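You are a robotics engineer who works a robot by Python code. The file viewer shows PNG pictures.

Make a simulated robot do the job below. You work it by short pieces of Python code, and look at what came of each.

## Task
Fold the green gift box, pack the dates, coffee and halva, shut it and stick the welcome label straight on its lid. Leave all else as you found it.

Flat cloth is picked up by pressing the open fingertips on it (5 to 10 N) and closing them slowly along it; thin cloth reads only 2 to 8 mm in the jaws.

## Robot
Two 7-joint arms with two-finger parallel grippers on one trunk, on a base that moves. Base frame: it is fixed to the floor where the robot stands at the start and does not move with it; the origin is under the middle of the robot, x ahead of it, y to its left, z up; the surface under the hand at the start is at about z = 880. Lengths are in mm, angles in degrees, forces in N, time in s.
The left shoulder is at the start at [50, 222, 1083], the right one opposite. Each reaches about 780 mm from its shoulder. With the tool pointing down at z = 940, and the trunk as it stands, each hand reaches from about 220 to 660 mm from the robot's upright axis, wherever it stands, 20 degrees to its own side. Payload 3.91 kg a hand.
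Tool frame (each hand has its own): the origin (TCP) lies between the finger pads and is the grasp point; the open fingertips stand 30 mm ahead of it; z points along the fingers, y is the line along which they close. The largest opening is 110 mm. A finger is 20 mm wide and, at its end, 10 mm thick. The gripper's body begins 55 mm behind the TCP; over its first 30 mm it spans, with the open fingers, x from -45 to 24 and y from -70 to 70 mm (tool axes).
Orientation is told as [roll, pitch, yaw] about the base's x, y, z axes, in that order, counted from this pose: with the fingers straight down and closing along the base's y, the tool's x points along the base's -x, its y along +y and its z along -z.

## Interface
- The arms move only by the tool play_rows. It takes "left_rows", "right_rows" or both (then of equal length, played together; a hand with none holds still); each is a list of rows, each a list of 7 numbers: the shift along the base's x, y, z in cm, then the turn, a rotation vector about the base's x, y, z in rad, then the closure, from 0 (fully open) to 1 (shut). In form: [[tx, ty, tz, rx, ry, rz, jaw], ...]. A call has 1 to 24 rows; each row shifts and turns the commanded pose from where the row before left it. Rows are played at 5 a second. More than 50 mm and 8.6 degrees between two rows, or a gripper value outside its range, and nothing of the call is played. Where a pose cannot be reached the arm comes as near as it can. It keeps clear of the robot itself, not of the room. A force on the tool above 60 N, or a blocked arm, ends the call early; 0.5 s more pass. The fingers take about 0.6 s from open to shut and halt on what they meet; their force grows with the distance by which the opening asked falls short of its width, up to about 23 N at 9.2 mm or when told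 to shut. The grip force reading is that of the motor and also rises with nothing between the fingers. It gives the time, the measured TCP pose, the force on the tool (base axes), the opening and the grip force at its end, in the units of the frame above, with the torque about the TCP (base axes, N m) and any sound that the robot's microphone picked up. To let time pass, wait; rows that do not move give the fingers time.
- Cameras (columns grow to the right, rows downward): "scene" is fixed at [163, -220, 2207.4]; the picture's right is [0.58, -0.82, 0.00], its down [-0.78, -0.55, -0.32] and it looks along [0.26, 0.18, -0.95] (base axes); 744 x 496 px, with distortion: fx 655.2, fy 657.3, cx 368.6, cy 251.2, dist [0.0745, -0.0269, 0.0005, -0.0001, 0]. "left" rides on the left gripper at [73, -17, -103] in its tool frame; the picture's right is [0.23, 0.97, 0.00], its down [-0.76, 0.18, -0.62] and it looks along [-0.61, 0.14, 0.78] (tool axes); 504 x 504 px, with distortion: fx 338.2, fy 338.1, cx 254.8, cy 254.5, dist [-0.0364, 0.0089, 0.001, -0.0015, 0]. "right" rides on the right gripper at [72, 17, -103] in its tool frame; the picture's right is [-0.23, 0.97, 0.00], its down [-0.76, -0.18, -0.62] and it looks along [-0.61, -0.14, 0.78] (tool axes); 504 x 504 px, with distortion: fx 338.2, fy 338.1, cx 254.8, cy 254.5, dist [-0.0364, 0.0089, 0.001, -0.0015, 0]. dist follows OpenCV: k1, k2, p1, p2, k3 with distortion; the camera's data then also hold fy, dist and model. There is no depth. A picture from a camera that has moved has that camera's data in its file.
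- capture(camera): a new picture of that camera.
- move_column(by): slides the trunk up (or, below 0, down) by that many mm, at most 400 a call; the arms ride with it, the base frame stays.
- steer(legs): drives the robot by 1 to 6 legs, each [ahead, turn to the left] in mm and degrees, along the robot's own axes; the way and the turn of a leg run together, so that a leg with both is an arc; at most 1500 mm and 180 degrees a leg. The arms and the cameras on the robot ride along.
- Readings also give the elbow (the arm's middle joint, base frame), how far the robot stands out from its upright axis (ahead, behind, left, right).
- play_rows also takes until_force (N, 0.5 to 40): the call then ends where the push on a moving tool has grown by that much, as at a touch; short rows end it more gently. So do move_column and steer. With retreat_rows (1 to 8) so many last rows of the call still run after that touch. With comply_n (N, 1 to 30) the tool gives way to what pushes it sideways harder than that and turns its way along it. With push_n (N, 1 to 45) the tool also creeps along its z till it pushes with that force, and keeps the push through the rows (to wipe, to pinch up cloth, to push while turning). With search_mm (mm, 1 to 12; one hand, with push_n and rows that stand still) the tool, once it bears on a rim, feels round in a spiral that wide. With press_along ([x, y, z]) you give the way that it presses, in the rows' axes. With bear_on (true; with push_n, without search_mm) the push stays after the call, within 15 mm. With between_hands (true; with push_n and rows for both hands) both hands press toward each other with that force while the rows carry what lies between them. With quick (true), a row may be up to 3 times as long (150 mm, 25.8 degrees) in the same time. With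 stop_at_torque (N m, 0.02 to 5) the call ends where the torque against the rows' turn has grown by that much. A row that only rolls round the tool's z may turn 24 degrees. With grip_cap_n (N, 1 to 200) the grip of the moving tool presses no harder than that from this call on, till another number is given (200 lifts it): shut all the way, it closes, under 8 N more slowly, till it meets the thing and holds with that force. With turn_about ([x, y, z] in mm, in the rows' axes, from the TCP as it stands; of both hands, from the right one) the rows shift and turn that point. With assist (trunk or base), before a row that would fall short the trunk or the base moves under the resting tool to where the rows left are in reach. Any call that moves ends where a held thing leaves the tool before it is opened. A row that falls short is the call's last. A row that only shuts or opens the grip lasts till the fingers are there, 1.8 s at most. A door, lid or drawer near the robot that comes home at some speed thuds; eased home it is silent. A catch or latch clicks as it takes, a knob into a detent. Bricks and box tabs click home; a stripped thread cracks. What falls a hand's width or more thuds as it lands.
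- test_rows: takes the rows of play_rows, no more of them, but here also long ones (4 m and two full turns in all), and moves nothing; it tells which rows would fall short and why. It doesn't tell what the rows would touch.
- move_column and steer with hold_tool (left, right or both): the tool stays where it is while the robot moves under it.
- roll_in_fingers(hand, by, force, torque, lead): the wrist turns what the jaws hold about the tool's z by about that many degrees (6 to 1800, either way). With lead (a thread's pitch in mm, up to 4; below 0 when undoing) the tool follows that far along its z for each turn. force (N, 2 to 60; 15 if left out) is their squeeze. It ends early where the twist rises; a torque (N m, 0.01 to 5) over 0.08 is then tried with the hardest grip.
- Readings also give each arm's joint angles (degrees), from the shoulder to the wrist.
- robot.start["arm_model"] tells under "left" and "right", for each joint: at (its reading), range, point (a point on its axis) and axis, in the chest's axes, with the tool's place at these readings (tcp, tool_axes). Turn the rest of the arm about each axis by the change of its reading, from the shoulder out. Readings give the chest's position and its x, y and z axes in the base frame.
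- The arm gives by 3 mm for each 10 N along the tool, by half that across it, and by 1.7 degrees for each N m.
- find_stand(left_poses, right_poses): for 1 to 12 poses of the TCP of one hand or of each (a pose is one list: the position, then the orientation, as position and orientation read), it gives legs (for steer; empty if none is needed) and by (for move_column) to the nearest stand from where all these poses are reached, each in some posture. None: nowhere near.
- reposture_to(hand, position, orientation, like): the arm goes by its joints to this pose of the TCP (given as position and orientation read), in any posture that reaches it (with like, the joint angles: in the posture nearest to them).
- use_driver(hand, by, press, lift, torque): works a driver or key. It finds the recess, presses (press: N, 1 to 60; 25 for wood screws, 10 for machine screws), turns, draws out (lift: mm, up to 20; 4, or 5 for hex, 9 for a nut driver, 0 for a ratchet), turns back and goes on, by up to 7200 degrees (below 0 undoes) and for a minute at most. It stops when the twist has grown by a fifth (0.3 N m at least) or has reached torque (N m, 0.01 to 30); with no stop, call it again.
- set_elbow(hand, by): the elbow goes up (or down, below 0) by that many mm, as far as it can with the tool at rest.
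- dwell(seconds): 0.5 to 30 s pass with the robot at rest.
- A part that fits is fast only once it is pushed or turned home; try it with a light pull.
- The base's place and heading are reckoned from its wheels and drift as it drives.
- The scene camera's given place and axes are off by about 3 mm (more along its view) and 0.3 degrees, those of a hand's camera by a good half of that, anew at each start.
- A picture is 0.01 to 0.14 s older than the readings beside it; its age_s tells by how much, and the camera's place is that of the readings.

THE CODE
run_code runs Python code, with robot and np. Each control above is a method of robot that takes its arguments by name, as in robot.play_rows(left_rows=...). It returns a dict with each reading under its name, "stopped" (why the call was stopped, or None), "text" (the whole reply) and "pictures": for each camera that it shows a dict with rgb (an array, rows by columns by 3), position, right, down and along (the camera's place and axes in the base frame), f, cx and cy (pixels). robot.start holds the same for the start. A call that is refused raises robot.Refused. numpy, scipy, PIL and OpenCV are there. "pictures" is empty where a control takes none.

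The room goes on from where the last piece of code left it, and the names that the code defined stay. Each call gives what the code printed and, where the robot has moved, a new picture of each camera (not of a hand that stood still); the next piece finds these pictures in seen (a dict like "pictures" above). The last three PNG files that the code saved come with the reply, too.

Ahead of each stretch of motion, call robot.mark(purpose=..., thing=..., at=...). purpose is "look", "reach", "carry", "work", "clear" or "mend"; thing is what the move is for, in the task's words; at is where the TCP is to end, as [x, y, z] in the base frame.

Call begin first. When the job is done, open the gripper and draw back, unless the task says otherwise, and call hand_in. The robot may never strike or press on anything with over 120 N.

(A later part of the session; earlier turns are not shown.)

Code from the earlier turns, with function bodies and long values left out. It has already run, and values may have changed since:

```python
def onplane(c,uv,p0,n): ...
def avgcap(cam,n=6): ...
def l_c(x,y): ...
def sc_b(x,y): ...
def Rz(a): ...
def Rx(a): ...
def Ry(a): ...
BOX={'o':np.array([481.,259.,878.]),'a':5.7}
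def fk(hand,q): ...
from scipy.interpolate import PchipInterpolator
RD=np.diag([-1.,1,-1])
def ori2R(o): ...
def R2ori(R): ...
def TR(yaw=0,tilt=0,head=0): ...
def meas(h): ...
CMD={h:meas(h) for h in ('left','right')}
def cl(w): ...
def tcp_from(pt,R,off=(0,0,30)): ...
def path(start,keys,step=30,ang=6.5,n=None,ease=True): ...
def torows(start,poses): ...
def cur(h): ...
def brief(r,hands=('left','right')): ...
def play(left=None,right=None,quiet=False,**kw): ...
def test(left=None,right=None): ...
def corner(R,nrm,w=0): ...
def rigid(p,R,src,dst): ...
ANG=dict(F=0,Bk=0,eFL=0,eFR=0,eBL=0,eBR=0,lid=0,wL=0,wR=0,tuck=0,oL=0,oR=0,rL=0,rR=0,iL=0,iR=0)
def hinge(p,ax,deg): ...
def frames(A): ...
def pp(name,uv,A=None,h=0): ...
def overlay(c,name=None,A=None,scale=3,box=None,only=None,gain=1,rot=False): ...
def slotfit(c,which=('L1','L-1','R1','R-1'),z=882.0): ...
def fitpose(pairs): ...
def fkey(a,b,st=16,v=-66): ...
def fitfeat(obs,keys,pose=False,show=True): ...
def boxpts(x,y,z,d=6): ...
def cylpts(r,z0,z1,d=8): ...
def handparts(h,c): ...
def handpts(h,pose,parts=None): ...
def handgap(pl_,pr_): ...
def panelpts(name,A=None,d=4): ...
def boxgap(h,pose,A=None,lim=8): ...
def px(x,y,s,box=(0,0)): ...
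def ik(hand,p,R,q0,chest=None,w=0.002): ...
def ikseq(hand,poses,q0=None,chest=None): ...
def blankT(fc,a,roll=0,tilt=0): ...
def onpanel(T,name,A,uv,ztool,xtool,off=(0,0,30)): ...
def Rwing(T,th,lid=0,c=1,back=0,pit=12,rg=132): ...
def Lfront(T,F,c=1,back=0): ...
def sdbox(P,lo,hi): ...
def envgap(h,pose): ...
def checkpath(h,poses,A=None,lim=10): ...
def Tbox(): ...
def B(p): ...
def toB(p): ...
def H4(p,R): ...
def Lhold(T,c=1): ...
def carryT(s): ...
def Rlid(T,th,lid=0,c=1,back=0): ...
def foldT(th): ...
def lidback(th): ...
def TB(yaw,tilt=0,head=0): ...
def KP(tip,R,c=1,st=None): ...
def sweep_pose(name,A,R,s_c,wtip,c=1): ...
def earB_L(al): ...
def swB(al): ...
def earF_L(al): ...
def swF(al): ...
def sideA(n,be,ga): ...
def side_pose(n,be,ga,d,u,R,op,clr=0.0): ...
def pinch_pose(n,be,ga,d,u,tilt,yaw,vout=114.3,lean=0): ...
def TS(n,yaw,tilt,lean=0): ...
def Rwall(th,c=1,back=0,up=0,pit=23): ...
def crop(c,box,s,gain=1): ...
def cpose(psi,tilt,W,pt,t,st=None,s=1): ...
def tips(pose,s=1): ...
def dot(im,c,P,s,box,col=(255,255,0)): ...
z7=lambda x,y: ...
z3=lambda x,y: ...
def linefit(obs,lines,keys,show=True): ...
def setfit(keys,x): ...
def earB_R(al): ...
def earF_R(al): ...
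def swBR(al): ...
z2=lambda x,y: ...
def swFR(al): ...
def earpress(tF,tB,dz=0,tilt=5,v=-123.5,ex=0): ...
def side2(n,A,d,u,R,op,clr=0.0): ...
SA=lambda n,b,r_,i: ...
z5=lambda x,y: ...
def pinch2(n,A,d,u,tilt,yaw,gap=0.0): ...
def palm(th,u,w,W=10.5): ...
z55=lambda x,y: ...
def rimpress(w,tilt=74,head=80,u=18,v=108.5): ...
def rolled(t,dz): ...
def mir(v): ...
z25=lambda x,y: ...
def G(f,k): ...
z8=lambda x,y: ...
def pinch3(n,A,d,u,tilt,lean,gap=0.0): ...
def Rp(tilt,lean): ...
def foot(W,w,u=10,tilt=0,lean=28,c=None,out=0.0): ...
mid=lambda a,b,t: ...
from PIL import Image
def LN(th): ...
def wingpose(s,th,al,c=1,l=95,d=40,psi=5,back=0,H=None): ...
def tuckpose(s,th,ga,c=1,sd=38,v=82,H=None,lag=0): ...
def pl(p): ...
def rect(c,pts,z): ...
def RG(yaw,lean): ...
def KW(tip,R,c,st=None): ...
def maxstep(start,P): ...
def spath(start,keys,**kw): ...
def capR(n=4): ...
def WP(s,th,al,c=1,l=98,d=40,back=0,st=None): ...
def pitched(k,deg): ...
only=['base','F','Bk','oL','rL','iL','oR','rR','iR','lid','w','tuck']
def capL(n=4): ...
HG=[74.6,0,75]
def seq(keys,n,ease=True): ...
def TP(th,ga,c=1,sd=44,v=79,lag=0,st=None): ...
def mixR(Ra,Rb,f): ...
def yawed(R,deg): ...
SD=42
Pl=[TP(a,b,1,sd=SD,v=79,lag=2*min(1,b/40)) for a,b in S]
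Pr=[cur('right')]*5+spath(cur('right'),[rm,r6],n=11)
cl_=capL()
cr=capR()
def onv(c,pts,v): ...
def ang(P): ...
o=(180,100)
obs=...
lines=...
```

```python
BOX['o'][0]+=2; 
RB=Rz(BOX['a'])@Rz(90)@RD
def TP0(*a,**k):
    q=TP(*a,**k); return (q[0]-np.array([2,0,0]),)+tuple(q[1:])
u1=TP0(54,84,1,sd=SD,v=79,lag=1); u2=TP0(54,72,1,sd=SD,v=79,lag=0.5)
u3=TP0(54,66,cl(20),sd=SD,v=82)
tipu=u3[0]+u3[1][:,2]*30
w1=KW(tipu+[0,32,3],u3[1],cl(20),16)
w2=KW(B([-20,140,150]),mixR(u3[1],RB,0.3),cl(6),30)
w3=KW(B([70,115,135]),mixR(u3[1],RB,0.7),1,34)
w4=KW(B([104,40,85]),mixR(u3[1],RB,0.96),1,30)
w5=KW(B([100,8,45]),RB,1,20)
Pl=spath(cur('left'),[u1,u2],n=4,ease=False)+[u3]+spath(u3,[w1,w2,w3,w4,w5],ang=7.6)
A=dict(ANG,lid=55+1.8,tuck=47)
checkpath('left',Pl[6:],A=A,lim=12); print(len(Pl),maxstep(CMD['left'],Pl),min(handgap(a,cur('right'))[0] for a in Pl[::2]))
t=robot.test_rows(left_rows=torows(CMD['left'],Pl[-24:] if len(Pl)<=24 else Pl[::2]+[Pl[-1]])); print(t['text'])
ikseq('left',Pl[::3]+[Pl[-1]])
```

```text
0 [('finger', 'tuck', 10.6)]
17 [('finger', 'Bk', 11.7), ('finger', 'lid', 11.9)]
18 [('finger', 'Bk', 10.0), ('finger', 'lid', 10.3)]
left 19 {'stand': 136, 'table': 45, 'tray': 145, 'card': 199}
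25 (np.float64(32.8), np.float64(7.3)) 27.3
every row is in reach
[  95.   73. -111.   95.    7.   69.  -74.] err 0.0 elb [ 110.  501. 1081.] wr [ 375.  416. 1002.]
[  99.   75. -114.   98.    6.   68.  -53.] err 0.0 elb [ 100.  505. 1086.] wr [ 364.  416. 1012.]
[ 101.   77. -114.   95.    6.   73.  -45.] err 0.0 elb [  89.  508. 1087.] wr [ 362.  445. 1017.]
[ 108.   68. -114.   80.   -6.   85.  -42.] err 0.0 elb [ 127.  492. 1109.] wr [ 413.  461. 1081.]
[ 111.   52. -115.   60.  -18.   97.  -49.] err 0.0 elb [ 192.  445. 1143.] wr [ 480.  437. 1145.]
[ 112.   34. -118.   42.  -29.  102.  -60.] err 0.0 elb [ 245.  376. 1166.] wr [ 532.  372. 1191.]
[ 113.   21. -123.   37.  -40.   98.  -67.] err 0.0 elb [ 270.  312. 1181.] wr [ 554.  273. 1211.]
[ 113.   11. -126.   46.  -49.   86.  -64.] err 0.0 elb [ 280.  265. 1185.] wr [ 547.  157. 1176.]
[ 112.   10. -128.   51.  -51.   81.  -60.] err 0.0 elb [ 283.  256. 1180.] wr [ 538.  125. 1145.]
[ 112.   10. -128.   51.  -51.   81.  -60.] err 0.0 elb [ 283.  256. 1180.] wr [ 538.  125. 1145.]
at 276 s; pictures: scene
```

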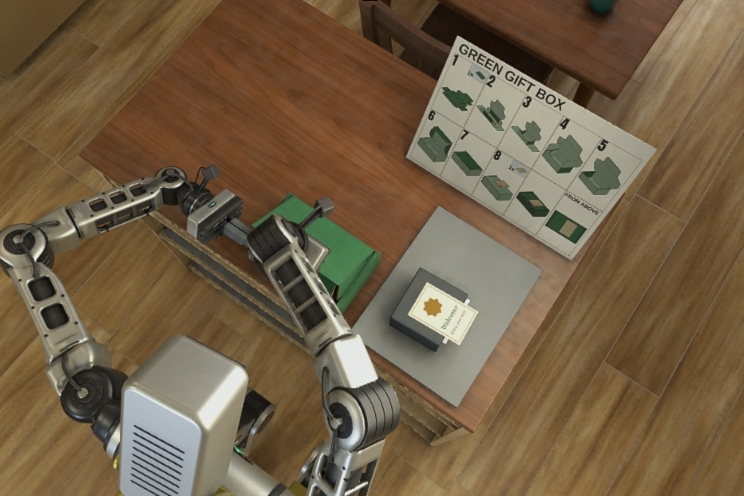

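```python
RB=Rz(BOX['a'])@Rx(-25)@Rz(180)@RD
print(RB.round(2))
w2=KW(B([-15,135,145]),mixR(u3[1],RB,0.3),cl(6),30)
w3=KW(B([70,110,120]),mixR(u3[1],RB,0.75),1,32)
w4=KW(B([97,58,80]),mixR(u3[1],RB,0.97),1,26)
w5=KW(B([94,33,48]),RB,1,18)
Pl=spath(cur('left'),[u1,u2],n=4,ease=False)+[u3]+spath(u3,[w1,w2,w3,w4,w5],ang=7.6)
A=dict(ANG,lid=50+1.8,tuck=47)
checkpath('left',Pl[7:],A=A,lim=12); print(len(Pl),maxstep(CMD['left'],Pl),min(handgap(a,cur('right'))[0] for a in Pl[::2]))
t=robot.test_rows(left_rows=torows(CMD['left'],Pl)); print(t['text'])
ikseq('left',Pl[::4]+[Pl[-1]])
```

```text
[[ 1.   0.   0. ]
 [ 0.  -0.9 -0.4]
 [ 0.   0.4 -0.9]]
11 [('finger', 'Bk', 11.3), ('finger', 'lid', 11.6)]
12 [('finger', 'Bk', 10.0), ('finger', 'lid', 10.3)]
13 [('finger', 'Bk', 9.0), ('finger', 'lid', 9.2), ('body', 'lid', 8.8), ('body', 'wL', 9.3)]
left 14 {'stand': 218, 'table': 44, 'tray': 172, 'card': 216}
21 (np.float64(28.6), np.float64(7.3)) 65.0
every row is in reach
[  95.   73. -111.   95.    7.   69.  -74.] err 0.0 elb [ 110.  501. 1081.] wr [ 375.  416. 1002.]
[ 100.   76. -114.   98.    6.   68.  -46.] err 0.0 elb [  96.  506. 1087.] wr [ 362.  419. 1015.]
[ 107.   76. -115.   90.   -3.   74.  -32.] err 0.0 elb [  95.  506. 1098.] wr [ 377.  461. 1060.]
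[ 118.   54. -123.   71.  -19.   75.   -9.] err 0.0 elb [ 175.  454. 1157.] wr [ 461.  418. 1144.]
[ 117.   30. -131.   57.  -26.   74.    8.] err 0.0 elb [ 246.  359. 1187.] wr [ 527.  298. 1161.]
[ 115.   24. -133.   59.  -28.   69.   14.] err 0.0 elb [ 262.  331. 1182.] wr [ 532.  243. 1127.]
[ 115.   24. -133.   59.  -28.   69.   14.] err 0.0 elb [ 262.  331. 1182.] wr [ 532.  243. 1127.]
at 276 s; pictures: scene
```

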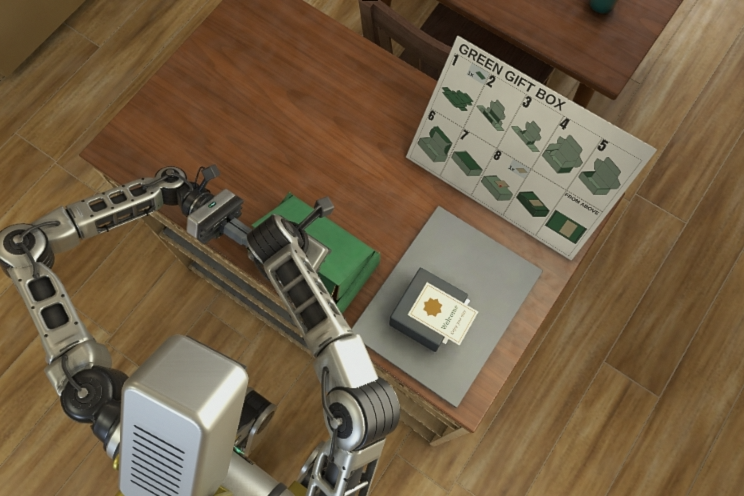

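```python
RB=Rz(BOX['a'])@Rx(-22)@Rz(180)@RD
w2=KW(B([-15,135,145]),mixR(u3[1],RB,0.3),cl(6),30)
w3=KW(B([70,110,124]),mixR(u3[1],RB,0.75),1,32)
w4=KW(B([98,56,86]),mixR(u3[1],RB,0.97),1,26)
w5=KW(B([94,34,54]),RB,1,18)
Pl=spath(cur('left'),[u1,u2],n=4,ease=False)+[u3]+spath(u3,[w1,w2,w3,w4,w5],ang=7.6)
checkpath('left',Pl[7:],A=A,lim=10)
robot.mark(purpose='reach',thing='back wall of the gift box, to steady it',at=[float(x) for x in w5[0]])
r=play(Pl,None)
ANG.update(lid=54+1.8,tuck=47)
cl_=capL(); cs=avgcap('scene',8); cr=capR()
overlay(cl_,'a.png',scale=2,box=(0,0,504,340),gain=1.3,only=only)
overlay(cr,'b.png',scale=2,box=(0,0,504,340),gain=1.2,only=only)
overlay(cs,'c.png',scale=6,box=(220,165,400,340),gain=1.3,only=only)
```

```text
13 [('finger', 'Bk', 9.0), ('finger', 'lid', 9.2)]
left 14 {'stand': 216, 'table': 50, 'tray': 174, 'card': 218}
t 280.3 stopped: None
  left tcp [531.1 163.1 961.3] ori [21.9, 0.1, -179.8] tipB [93.2 35.  53.5] F [0.4, 0.1, -0.1] T [-0.01, 0.01, 0.01] w 0.0 g 17.7 err [-0.9  0.9 -0.5]
     q [111.8, 25.7, -124.1, 58.8, -39.8, 72.5, 19.9] elb [263.9, 338.2, 1171.4]
  >> left joints allow a turn about the tool's z of: [200.0, -160.0]
  chest [-45.5, -0.3, 1079.4]
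at 280 s; pictures: scene, left, a.png, b.png, c.png
```

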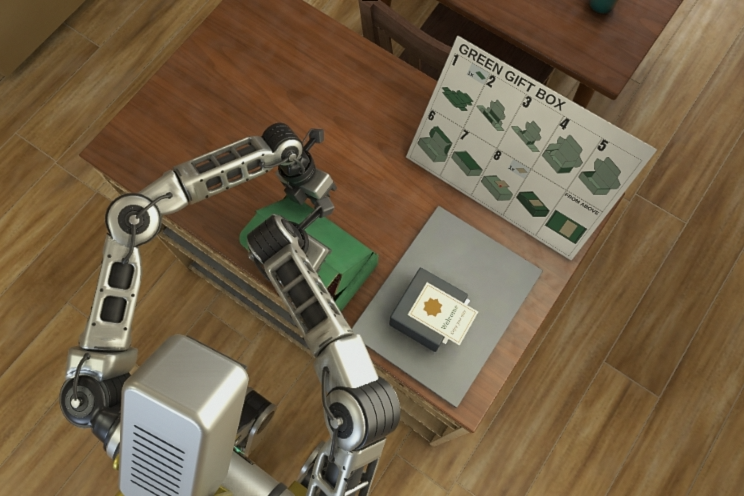

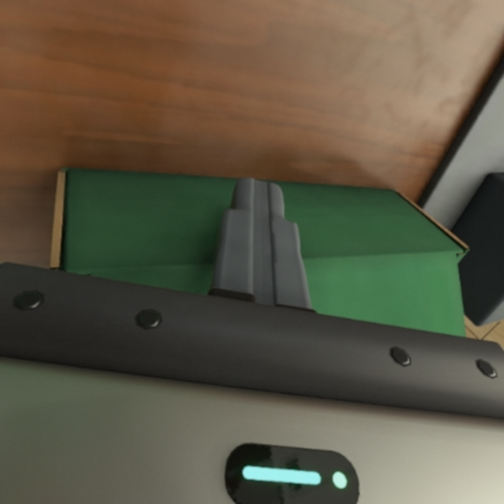

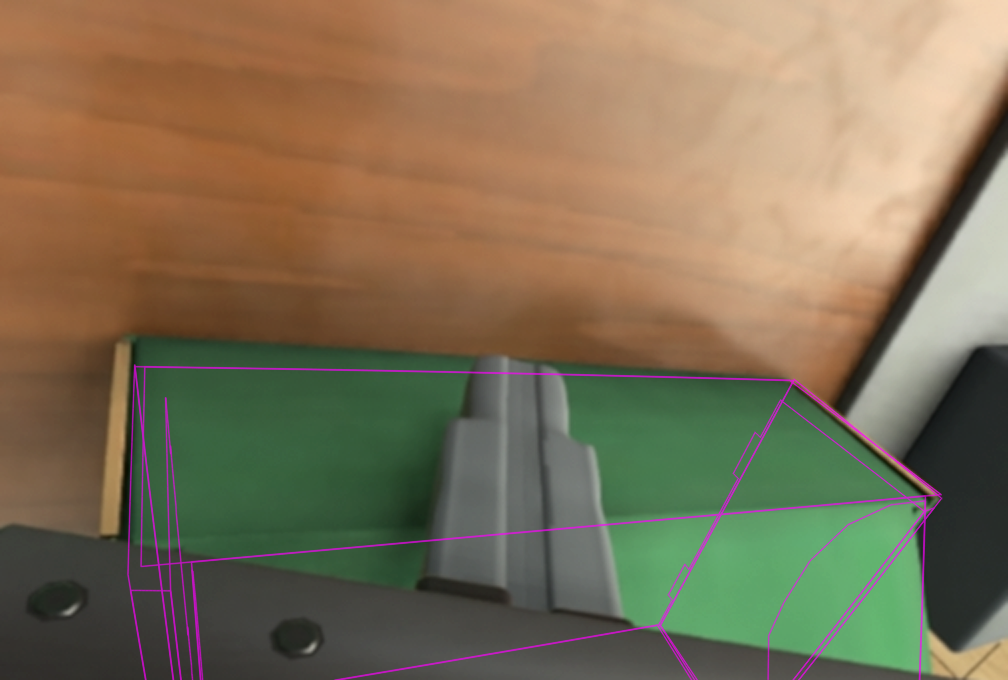

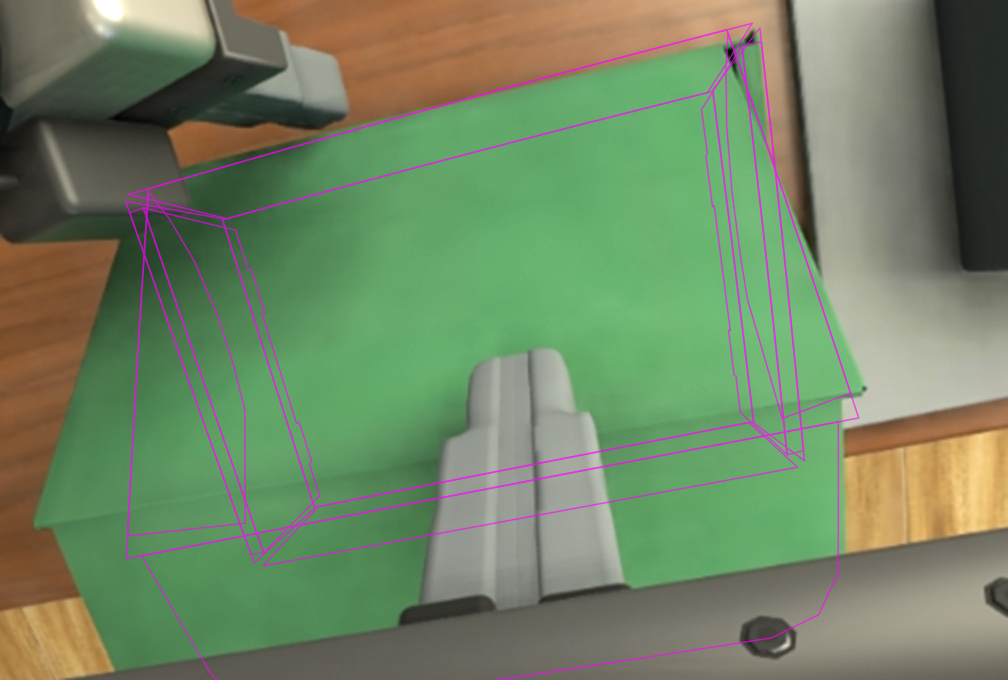

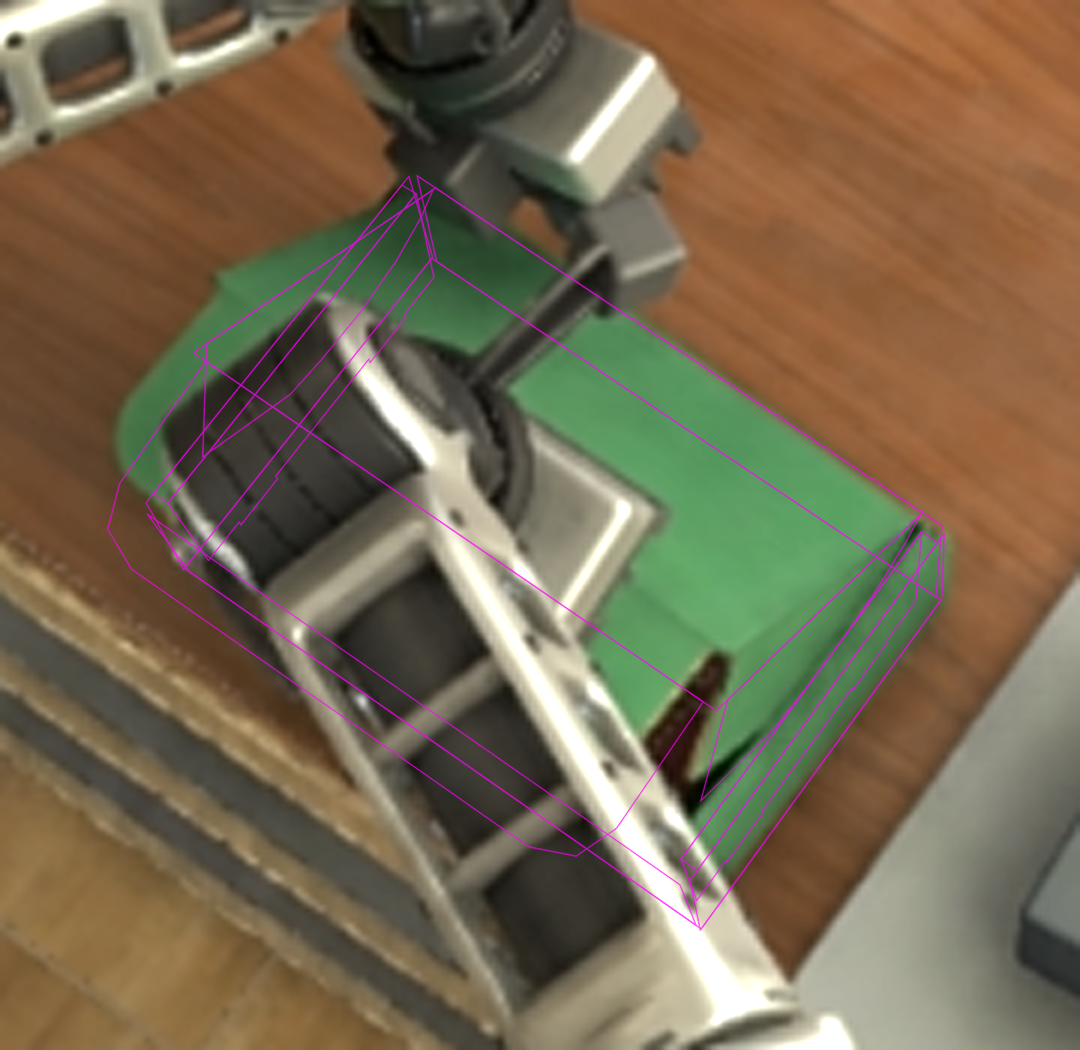

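```python
brief(r)
o=(220,165)
obs=[(cr,'lid',(284,101.5),px(35,526,2),-1.2),(cr,'lid',(284,-101.5),px(864,391,2),-1.2),(cr,'lid',(145.5,-101.5),px(726,48,2),-1.2),
     (cl_,'Bk',(72,112),px(130,337,2),-1.5),(cl_,'Bk',(72,-112),px(792,381,2),-1.5),(cl_,'lid',(145.5,-101.5),px(916,503,2),-1.2)]
lines=[(cl_,'Bk',(145.5,100),(145.5,-100),px(300,535,2),-1.2),(cl_,'Bk',(145.5,100),(145.5,-100),px(700,515,2),-1.2),
       (cr,'tuck',(284,96.5),(331,96.5),px(113,668,2),-1.2),(cr,'tuck',(284,-96.5),(331,-96.5),px(843,550,2),-1.2)]
xf=linefit(obs,lines,['lid','tuck'])
obs2=[(cs,'lid',(284,101.5),px(216,275,6,o),-1.2),(cs,'lid',(284,-101.5),px(733,652,6,o),-1.2),(cs,'lid',(145.5,-101.5),px(920,520,6,o),-1.2),(cs,'tuck',(346,90),px(116,440,6,o),-1.2),(cs,'oR',(72,-112.7),px(953,585,6,o),-2)]
x2=fitfeat(obs2,['lid','tuck'],pose=True)
setfit(['lid','tuck'],xf)
print(boxgap('left',meas('left')+(1,),lim=12),boxgap('right',meas('right')+(1,),lim=12))
overlay(cr,'b.png',scale=2,box=(0,0,504,340),gain=1.2,only=only)
overlay(cs,'c.png',scale=6,box=(220,165,400,340),gain=1.3,only=only)
Image.fromarray(crop(cs,(310,235,390,320),12,1.6)).save('a.png')
```

```text
t 280.3 stopped: None
  left tcp [531.1 163.1 961.3] ori [21.9, 0.1, -179.8] tipB [93.2 35.  53.5] F [0.4, 0.1, -0.1] T [-0.01, 0.01, 0.01] w 0.0 g 17.7 err [-0.9  0.9 -0.5]
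     q [111.8, 25.7, -124.1, 58.8, -39.8, 72.5, 19.9] elb [263.9, 338.2, 1171.4]
  right tcp [ 415.2   90.8 1086.8] ori [0.1, 20.4, 179.9] tipB [-12.4 -26.1 178.7] F [0.1, -0.5, 0.3] T [0.01, -0.01, 0.0] w 0.1 g 18.4 err [ 1.4 -1.1 -1.4]
     q [133.8, -7.2, -111.9, 70.4, -59.0, 76.5, 69.5] elb [223.0, -165.1, 1277.6]
  >> left joints allow a turn about the tool's z of: [200.0, -160.0]
  chest [-45.5, -0.3, 1079.4]
{'lid': 46.3, 'tuck': 43.8, 'x': 437.9, 'y': 121.0, 'a': -2.5} res [ 2.7 -4.4 -2.  -1.1 -1.7 -2.4  0.8  3.2 -3.2  3.5  0.   2.   0.7  0.2  0.2  0.3]
{'lid': np.float64(47.6), 'tuck': np.float64(37.3), 'x': np.float64(442.6), 'y': np.float64(119.3), 'a': np.float64(-1.7)} res [ 0.9  0.6 -0.3 -0.4  0.5 -2.6 -0.   0.  -1.1  2.5]
([('finger', 'Bk', 5.8), ('finger', 'lid', 5.9), ('body', 'lid', 6.9), ('body', 'wL', 7.4)], {}) ([('finger', 'lid', 2.0), ('finger', 'tuck', 2.2)], {})
at 280 s; pictures: b.png, c.png, a.png
```

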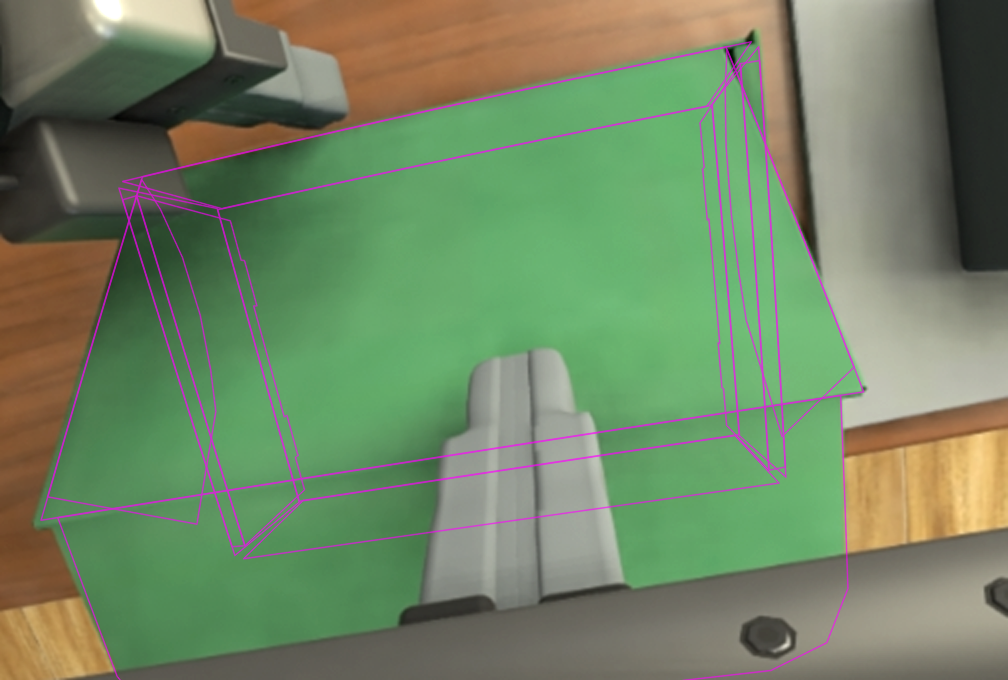

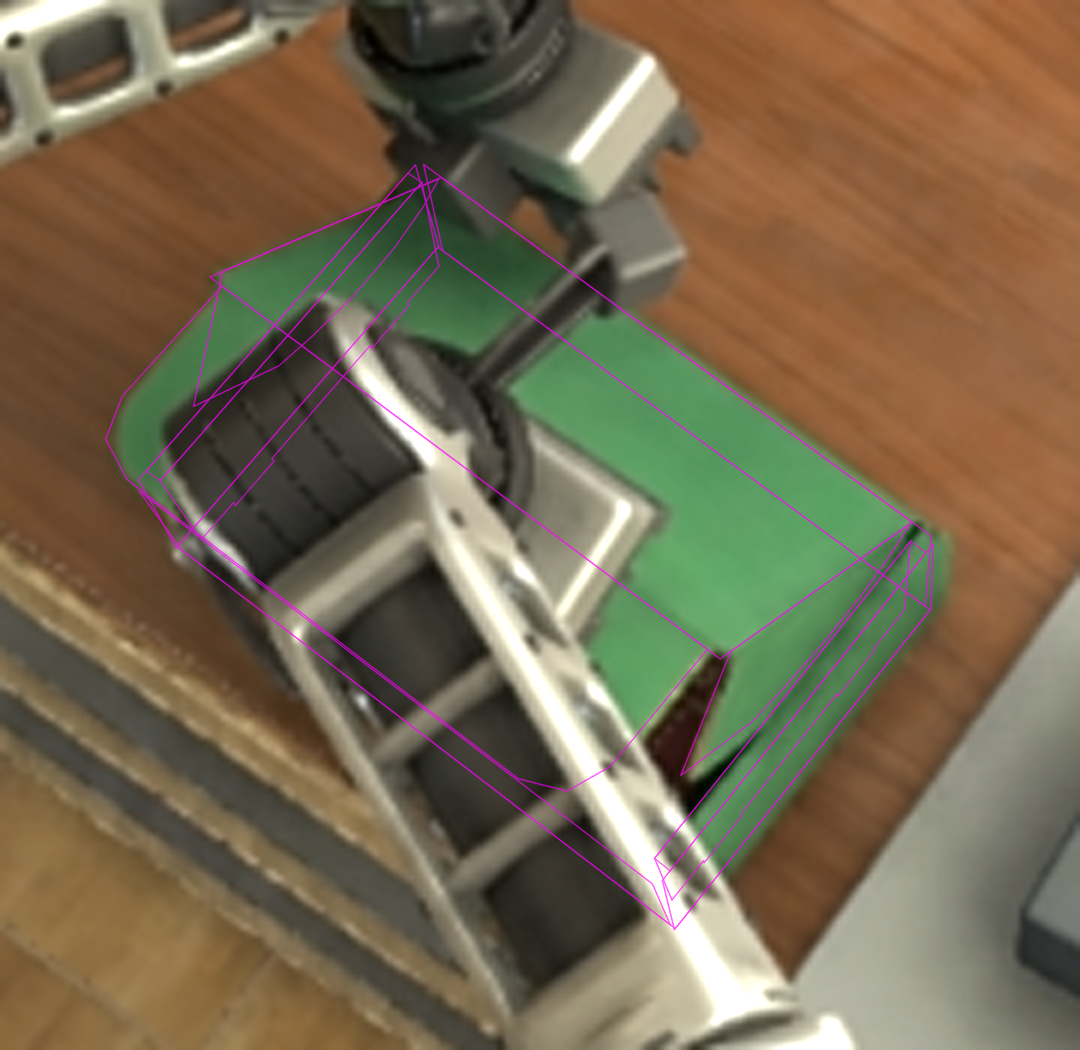

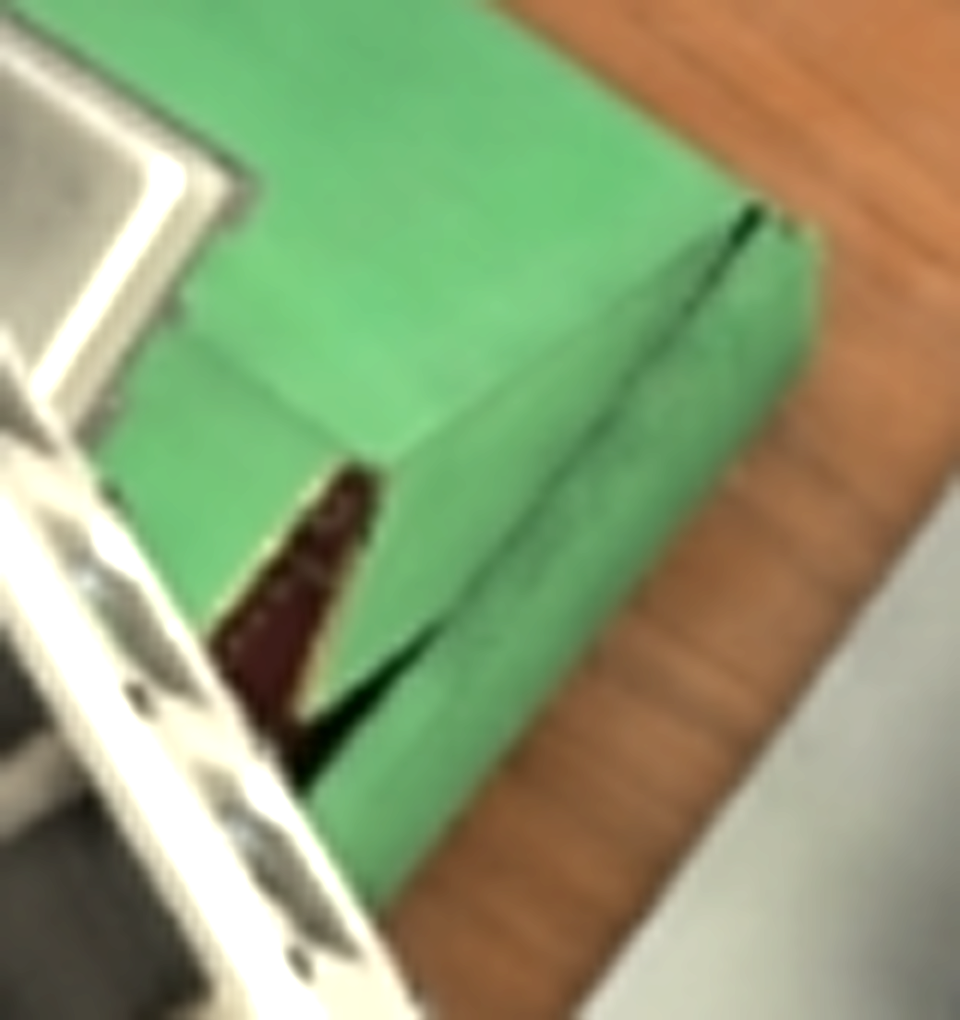

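```python
BOX['o'][:2]=(438.5,120.6); BOX['a']=-2.3; ANG.update(lid=46.8,tuck=42)
print(toB(meas('left')[0]+meas('left')[1][:,2]*30),toB(meas('right')[0]+meas('right')[1][:,2]*30))
RQ=Rz(BOX['a'])@Ry(-8)@Rz(180)@RD
def push(th,ga,s=50,v=12,off=0):
    L,N=LN(th); T,Nt=LN(th+ga)
    c=np.array(HG)+L*138.5+T*s-Nt*(1.25+off)+[0,v,0]
    return (tcp_from(B(c),RQ,(10,0,30)),RQ,1)
RB=Rz(BOX['a'])@Rx(-22)@Rz(180)@RD
lb=KW(B([85.2,36,54]),RB,1)
p0=push(45,42,off=9)
Pr=spath(cur('right'),[KW(B([-40,-10,188]),mixR(cur('right')[1],RQ,0.45),1,22),p0+(22,)])
n0=len(Pr)
K=np.array([(45,42),(48,62),(52,88),(56,105),(61,107),(67,106)],float)
Pk=np.array([push(*k)[0] for k in K]); d=np.r_[0,np.cumsum(np.linalg.norm(np.diff(Pk,axis=0),axis=1))]; print(d.round(0))
n=14; v=np.ones(n); v[-1]=.5; S=PchipInterpolator(d,K)(np.cumsum(v)/v.sum()*d[-1]-1e-9)
Pr+=[push(*k) for k in S]
Pl=path(cur('left'),[lb],n=n0+2)
for k,q in zip(S,Pr[n0:]):
    A=dict(ANG,lid=k[0]+1.8,tuck=k[1]); print(k.round(0),toB(q[0]+q[1][:,2]*30).round(0),'tuck tip',pp('tuck',(351,0),A).round(0),[g for g in boxgap('right',q,A,8)[0] if g[1]!='tuck'],handgap(lb,q)[0])
print(boxgap('left',lb,lim=8))
test(Pl+[Pl[-1]]*(len(Pr)-len(Pl)),Pr); print(len(Pr)); ikseq('right',Pr[::5]+[Pr[-1]])
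```

```text
[91.4 35.  53.5] [-11.6 -30.4 178.7]
[  0.  25.  55.  75.  87. 101.]
[46. 48.] [-85.  12. 168.] tuck tip [-92.   0. 167.] [] 94.1
[47. 54.] [-86.  12. 161.] tuck tip [-92.   0. 158.] [] 90.8
[48. 60.] [-86.  12. 153.] tuck tip [-92.   0. 148.] [] 84.8
[49. 66.] [-85.  12. 146.] tuck tip [-91.   0. 139.] [] 78.6
[50. 72.] [-84.  12. 138.] tuck tip [-88.   0. 129.] [] 72.2
[50. 79.] [-82.  12. 131.] tuck tip [-84.   0. 120.] [] 65.7
[52. 86.] [-79.  12. 124.] tuck tip [-80.   0. 112.] [] 59.3
[53. 93.] [-75.  12. 117.] tuck tip [-74.   0. 104.] [] 52.6
[ 54. 100.] [-70.  12. 110.] tuck tip [-67.   0.  96.] [] 45.6
[ 56. 105.] [-68.  12. 104.] tuck tip [-62.   0.  89.] [] 40.8
[ 59. 107.] [-68.  12.  97.] tuck tip [-61.   0.  82.] [] 38.0
[ 62. 107.] [-68.  12.  89.] tuck tip [-61.   0.  74.] [] 36.8
[ 65. 107.] [-69.  12.  82.] tuck tip [-61.   0.  66.] [] 36.1
[ 67. 106.] [-70.  12.  78.] tuck tip [-61.   0.  63.] [('finger', 'F', 4.6)] 35.7
([('finger', 'Bk', 0.6), ('finger', 'lid', 0.6), ('body', 'lid', 6.2), ('body', 'wL', 6.5)], {})
every row is in reach
20
[ 134.   -8. -111.   68.  -57.   79.   69.] err 0.0 elb [ 220. -161. 1276.] wr [ 347.   98. 1272.]
[ 133.  -15. -106.   62.  -49.   87.   72.] err 0.0 elb [ 215. -129. 1269.] wr [ 326.  137. 1282.]
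[ 130.  -14. -108.   69.  -51.   80.   76.] err 0.0 elb [ 225. -133. 1259.] wr [ 325.  137. 1236.]
[ 127.  -15. -111.   68.  -53.   77.   75.] err 0.0 elb [ 236. -130. 1242.] wr [ 341.  136. 1202.]
[ 125.  -15. -113.   71.  -54.   74.   77.] err 0.0 elb [ 241. -129. 1235.] wr [ 338.  137. 1176.]
at 280 s; pictures: scene
```

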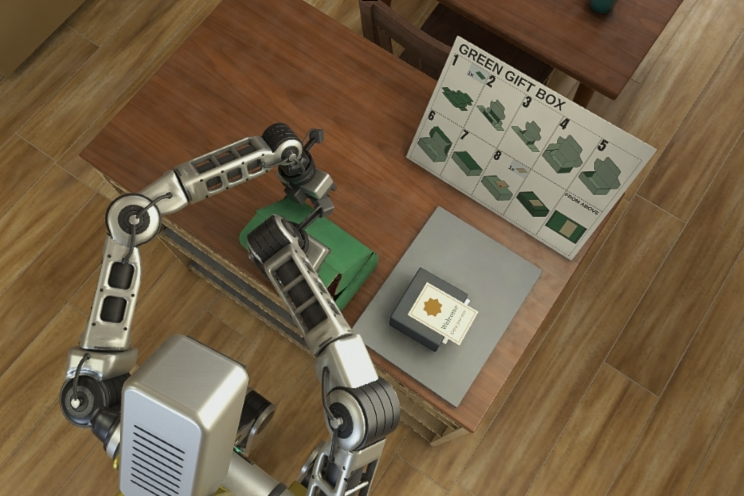

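```python
robot.mark(purpose='work',thing='push the tuck flap in behind the front wall of the gift box',at=[float(x) for x in Pr[-1][0]])
Prest=Pr[-3:]
r=play(Pl,Pr[:-3])
ANG.update(lid=59+1.8,tuck=107)
cl_=capL(); cs=avgcap('scene',8); cr=capR()
overlay(cl_,'a.png',scale=2,box=(0,0,504,340),gain=1.3,only=only)
overlay(cr,'b.png',scale=2,box=(0,0,504,340),gain=1.2,only=only)
overlay(cs,'c.png',scale=6,box=(220,165,400,340),gain=1.3,only=only)
```

```text
t 284.0 stopped: None
  left tcp [524.  164.5 961.2] ori [21.8, 0.2, 177.7] tipB [83.8 36.2 53.3] F [1.5, 0.3, -0.3] T [-0.01, 0.0, 0.05] w 0.0 g 17.6 err [-1.5  0.1 -0.6]
     q [112.2, 26.7, -123.8, 60.3, -40.2, 73.0, 18.1] elb [260.1, 341.6, 1171.6]
  right tcp [ 367.6  135.5 1005.5] ori [0.1, 7.9, 177.5] tipB [-67.3  12.   95.8] F [-3.3, -0.8, 0.3] T [0.0, -0.02, -0.02] w 0.1 g 17.9 err [ 0.3  0.  -1.3]
     q [125.3, -14.4, -111.4, 69.0, -54.0, 76.4, 76.1] elb [239.2, -131.6, 1241.8]
  >> left joints allow a turn about the tool's z of: [200.0, -160.0]
  >> right joints allow a turn about the tool's z of: [80.0, -250.0]
  chest [-45.7, -0.2, 1079.3]
at 284 s; pictures: scene, right, left, a.png, b.png, c.png
```

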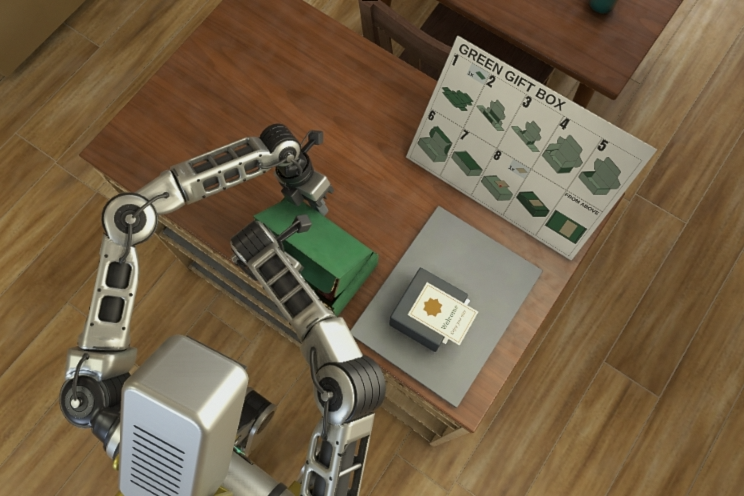

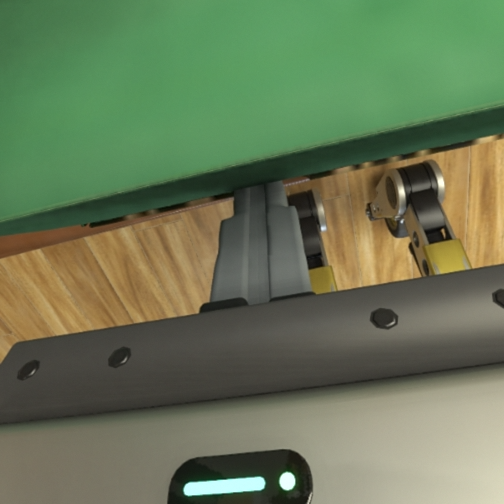

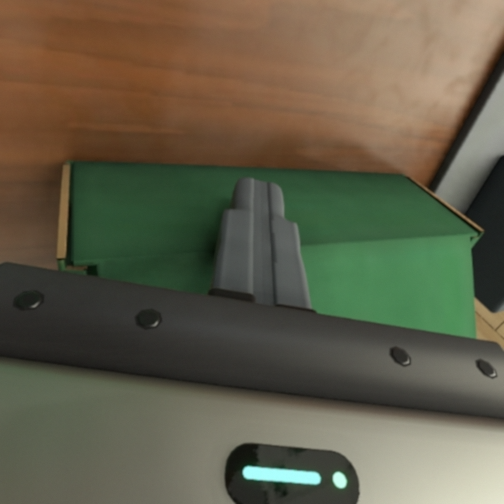

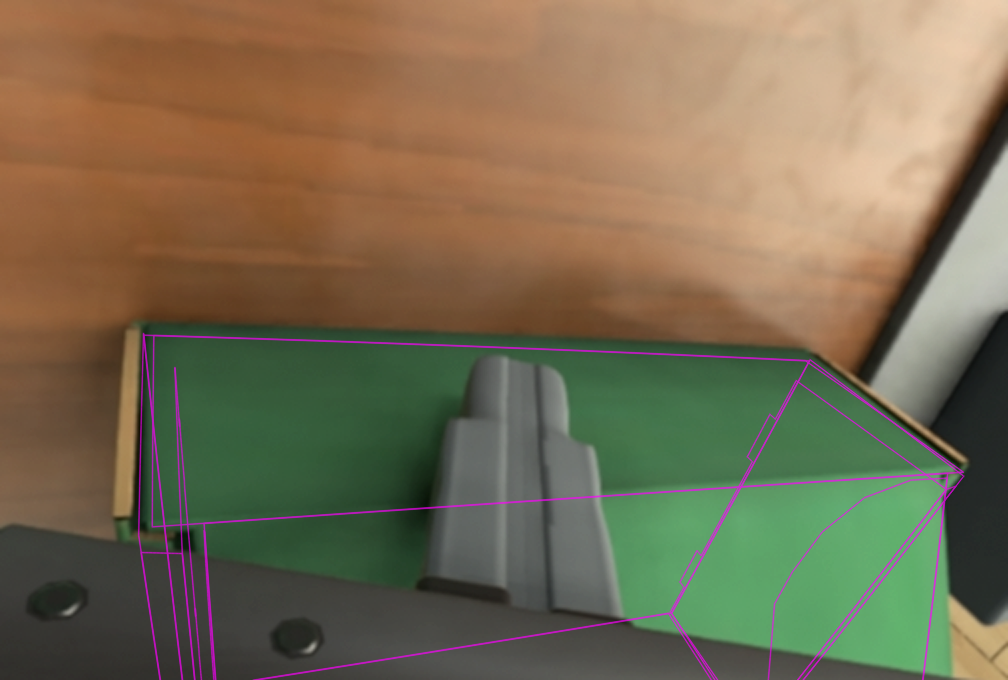

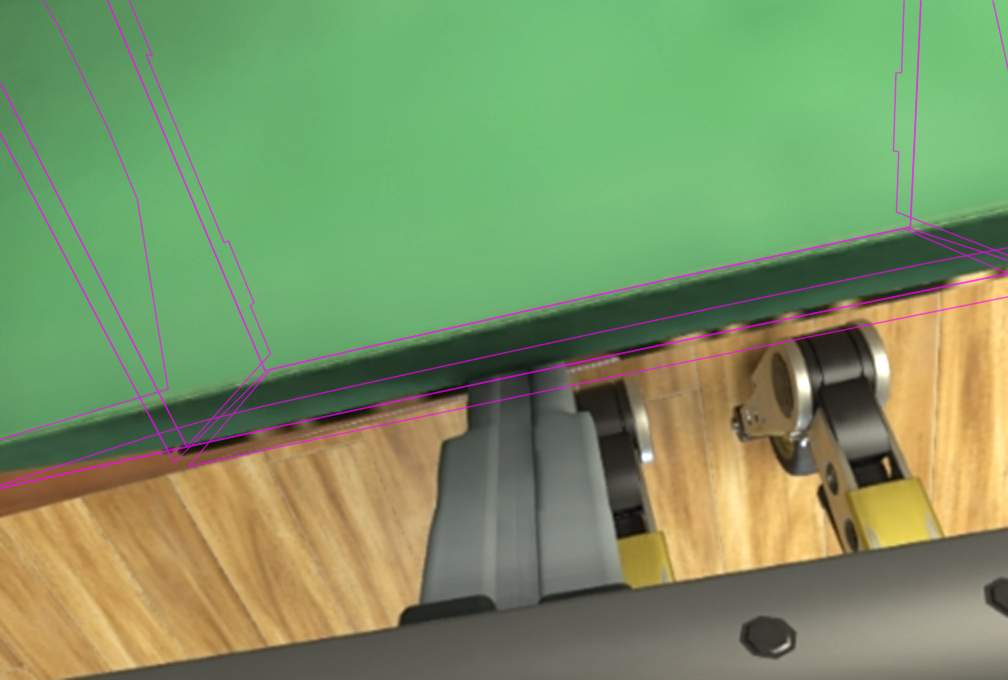

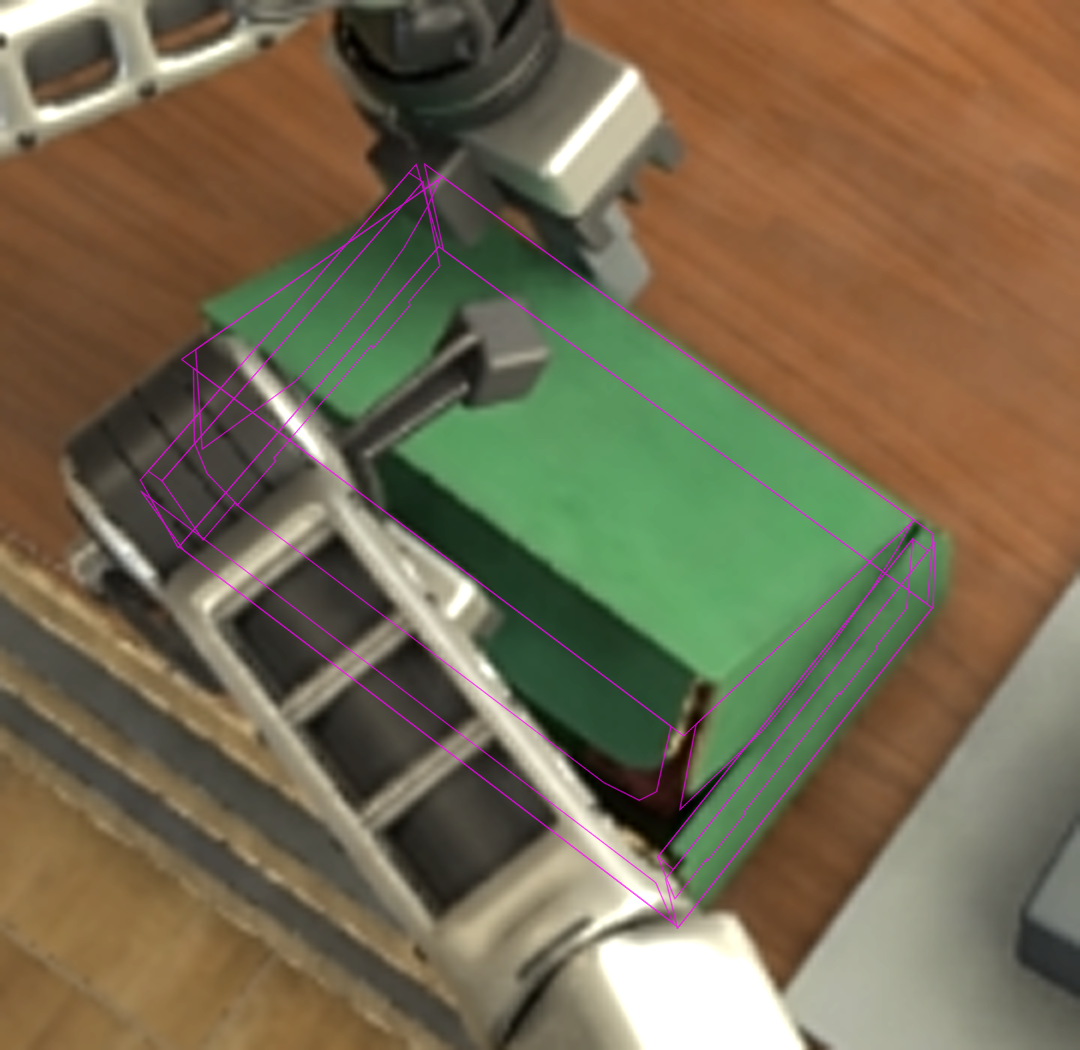

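```python
o=(220,165)
obs2=[(cs,'lid',(284,101.5),px(201,306,6,o),-1.2),(cs,'lid',(284,-101.5),px(712,683,6,o),-1.2),(cs,'lid',(145.5,-101.5),px(918,522,6,o),-1.2),(cs,'tuck',(346,-89),px(655,765,6,o),-1.2),(cs,'oR',(72,-112.7),px(951,587,6,o),-2),(cs,'wR',(255,-165.5),px(688,793,6,o),-1.2)]
x2=fitfeat(obs2,['lid','tuck'],pose=True)
lines=[(cr,'lid',(284,100),(284,-100),px(0,447,2),-1.2),(cr,'lid',(284,100),(284,-100),px(1000,213,2),-1.2),(cr,'lid',(284,100),(284,-100),px(500,327,2),-1.2),
 (cl_,'Bk',(145.5,100),(145.5,-100),px(300,515,2),-1.2),(cl_,'Bk',(145.5,100),(145.5,-100),px(750,482,2),-1.2),(cr,'F',(-143.5,100),(-143.5,-100),px(300,428,2),0),(cr,'F',(-143.5,100),(-143.5,-100),px(850,304,2),0)]
obs=[(cl_,'Bk',(72,112),px(140,324,2),-1.5),(cl_,'Bk',(72,-112),px(812,352,2),-1.5)]
xf=linefit(obs,lines,['lid','F'])
Image.fromarray(crop(cs,(240,160,350,250),9,1.4)).save('a.png')
Image.fromarray(crop(cr,(150,130,370,250),4.5,1.8)).save('b.png')
```

```text
{'lid': np.float64(52.8), 'tuck': np.float64(111.9), 'x': np.float64(441.3), 'y': np.float64(119.5), 'a': np.float64(-2.0)} res [ 0.9  0.9 -0.1  0.1  0.4 -2.2 -0.7 -0.7 -1.2  2.9  0.7 -0.7]
{'lid': 53.9, 'F': 90.8, 'x': 439.4, 'y': 121.0, 'a': -1.8} res [ 0.4  2.8 -1.1  0.1  0.1 -0.2  0.2  2.   1.5  0.7 -0.7]
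at 284 s; pictures: a.png, b.png
```

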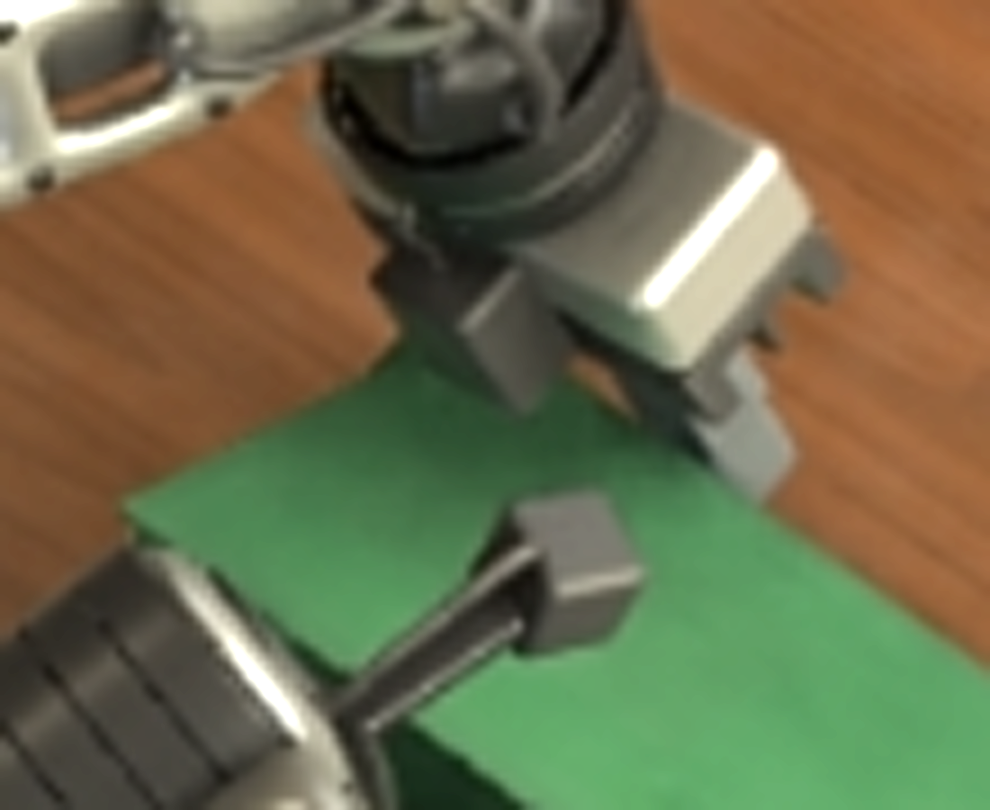

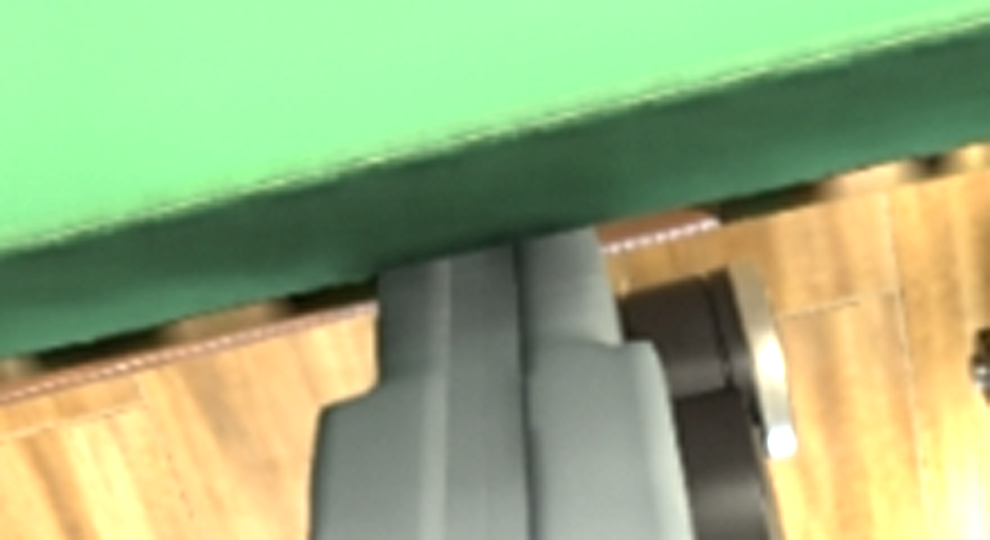

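```python
BOX['o'][:2]=(439,120.8); BOX['a']=-2.0; ANG.update(lid=53.3,tuck=112,F=89.5)
q=cur('right'); rq=(q[0]+np.array([-2,0,-16]),q[1],1)
Pr=path(q,[rq],n=4)
q=cur('left'); lq=(q[0]+np.array([0.5,0,-29]),q[1],1)
Pl=path(q,[lq],n=9)
robot.mark(purpose='work',thing='press the lid down so that the tuck enters the gift box',at=[float(x) for x in lq[0]])
r=play(Pl,Pr)
ANG.update(lid=67+1.8,tuck=107)
cl_=capL(); cs=avgcap('scene',8); cr=capR()
overlay(cr,'b.png',scale=2,box=(0,0,504,340),gain=1.2,only=only)
overlay(cs,'c.png',scale=6,box=(220,165,400,340),gain=1.3,only=only)
```

```text
t 286.1 stopped: None
  left tcp [526.2 163.6 933.9] ori [21.7, -0.1, 177.7] tipB [85.5 34.7 26. ] F [4.3, -1.8, 5.7] T [0.19, 0.22, 0.01] w 0.0 g 17.2 err [ 0.2 -0.8  1.1]
     q [109.3, 26.5, -123.9, 60.2, -41.0, 70.8, 17.4] elb [264.2, 341.1, 1163.6]
  right tcp [365.1 135.4 990. ] ori [0.0, 8.0, 177.6] tipB [-70.2  12.   80.3] F [-3.0, -0.1, 0.8] T [0.0, -0.01, 0.07] w 0.1 g 18.5 err [-0.2 -0.1 -0.8]
     q [124.3, -14.4, -112.4, 70.8, -55.0, 74.2, 77.3] elb [244.6, -130.9, 1231.4]
  >> left joints allow a turn about the tool's z of: [200.0, -160.0]
  >> right joints allow a turn about the tool's z of: [80.0, -250.0]
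  chest [-45.9, -0.4, 1079.4]
at 286 s; pictures: scene, right, left, b.png, c.png
```

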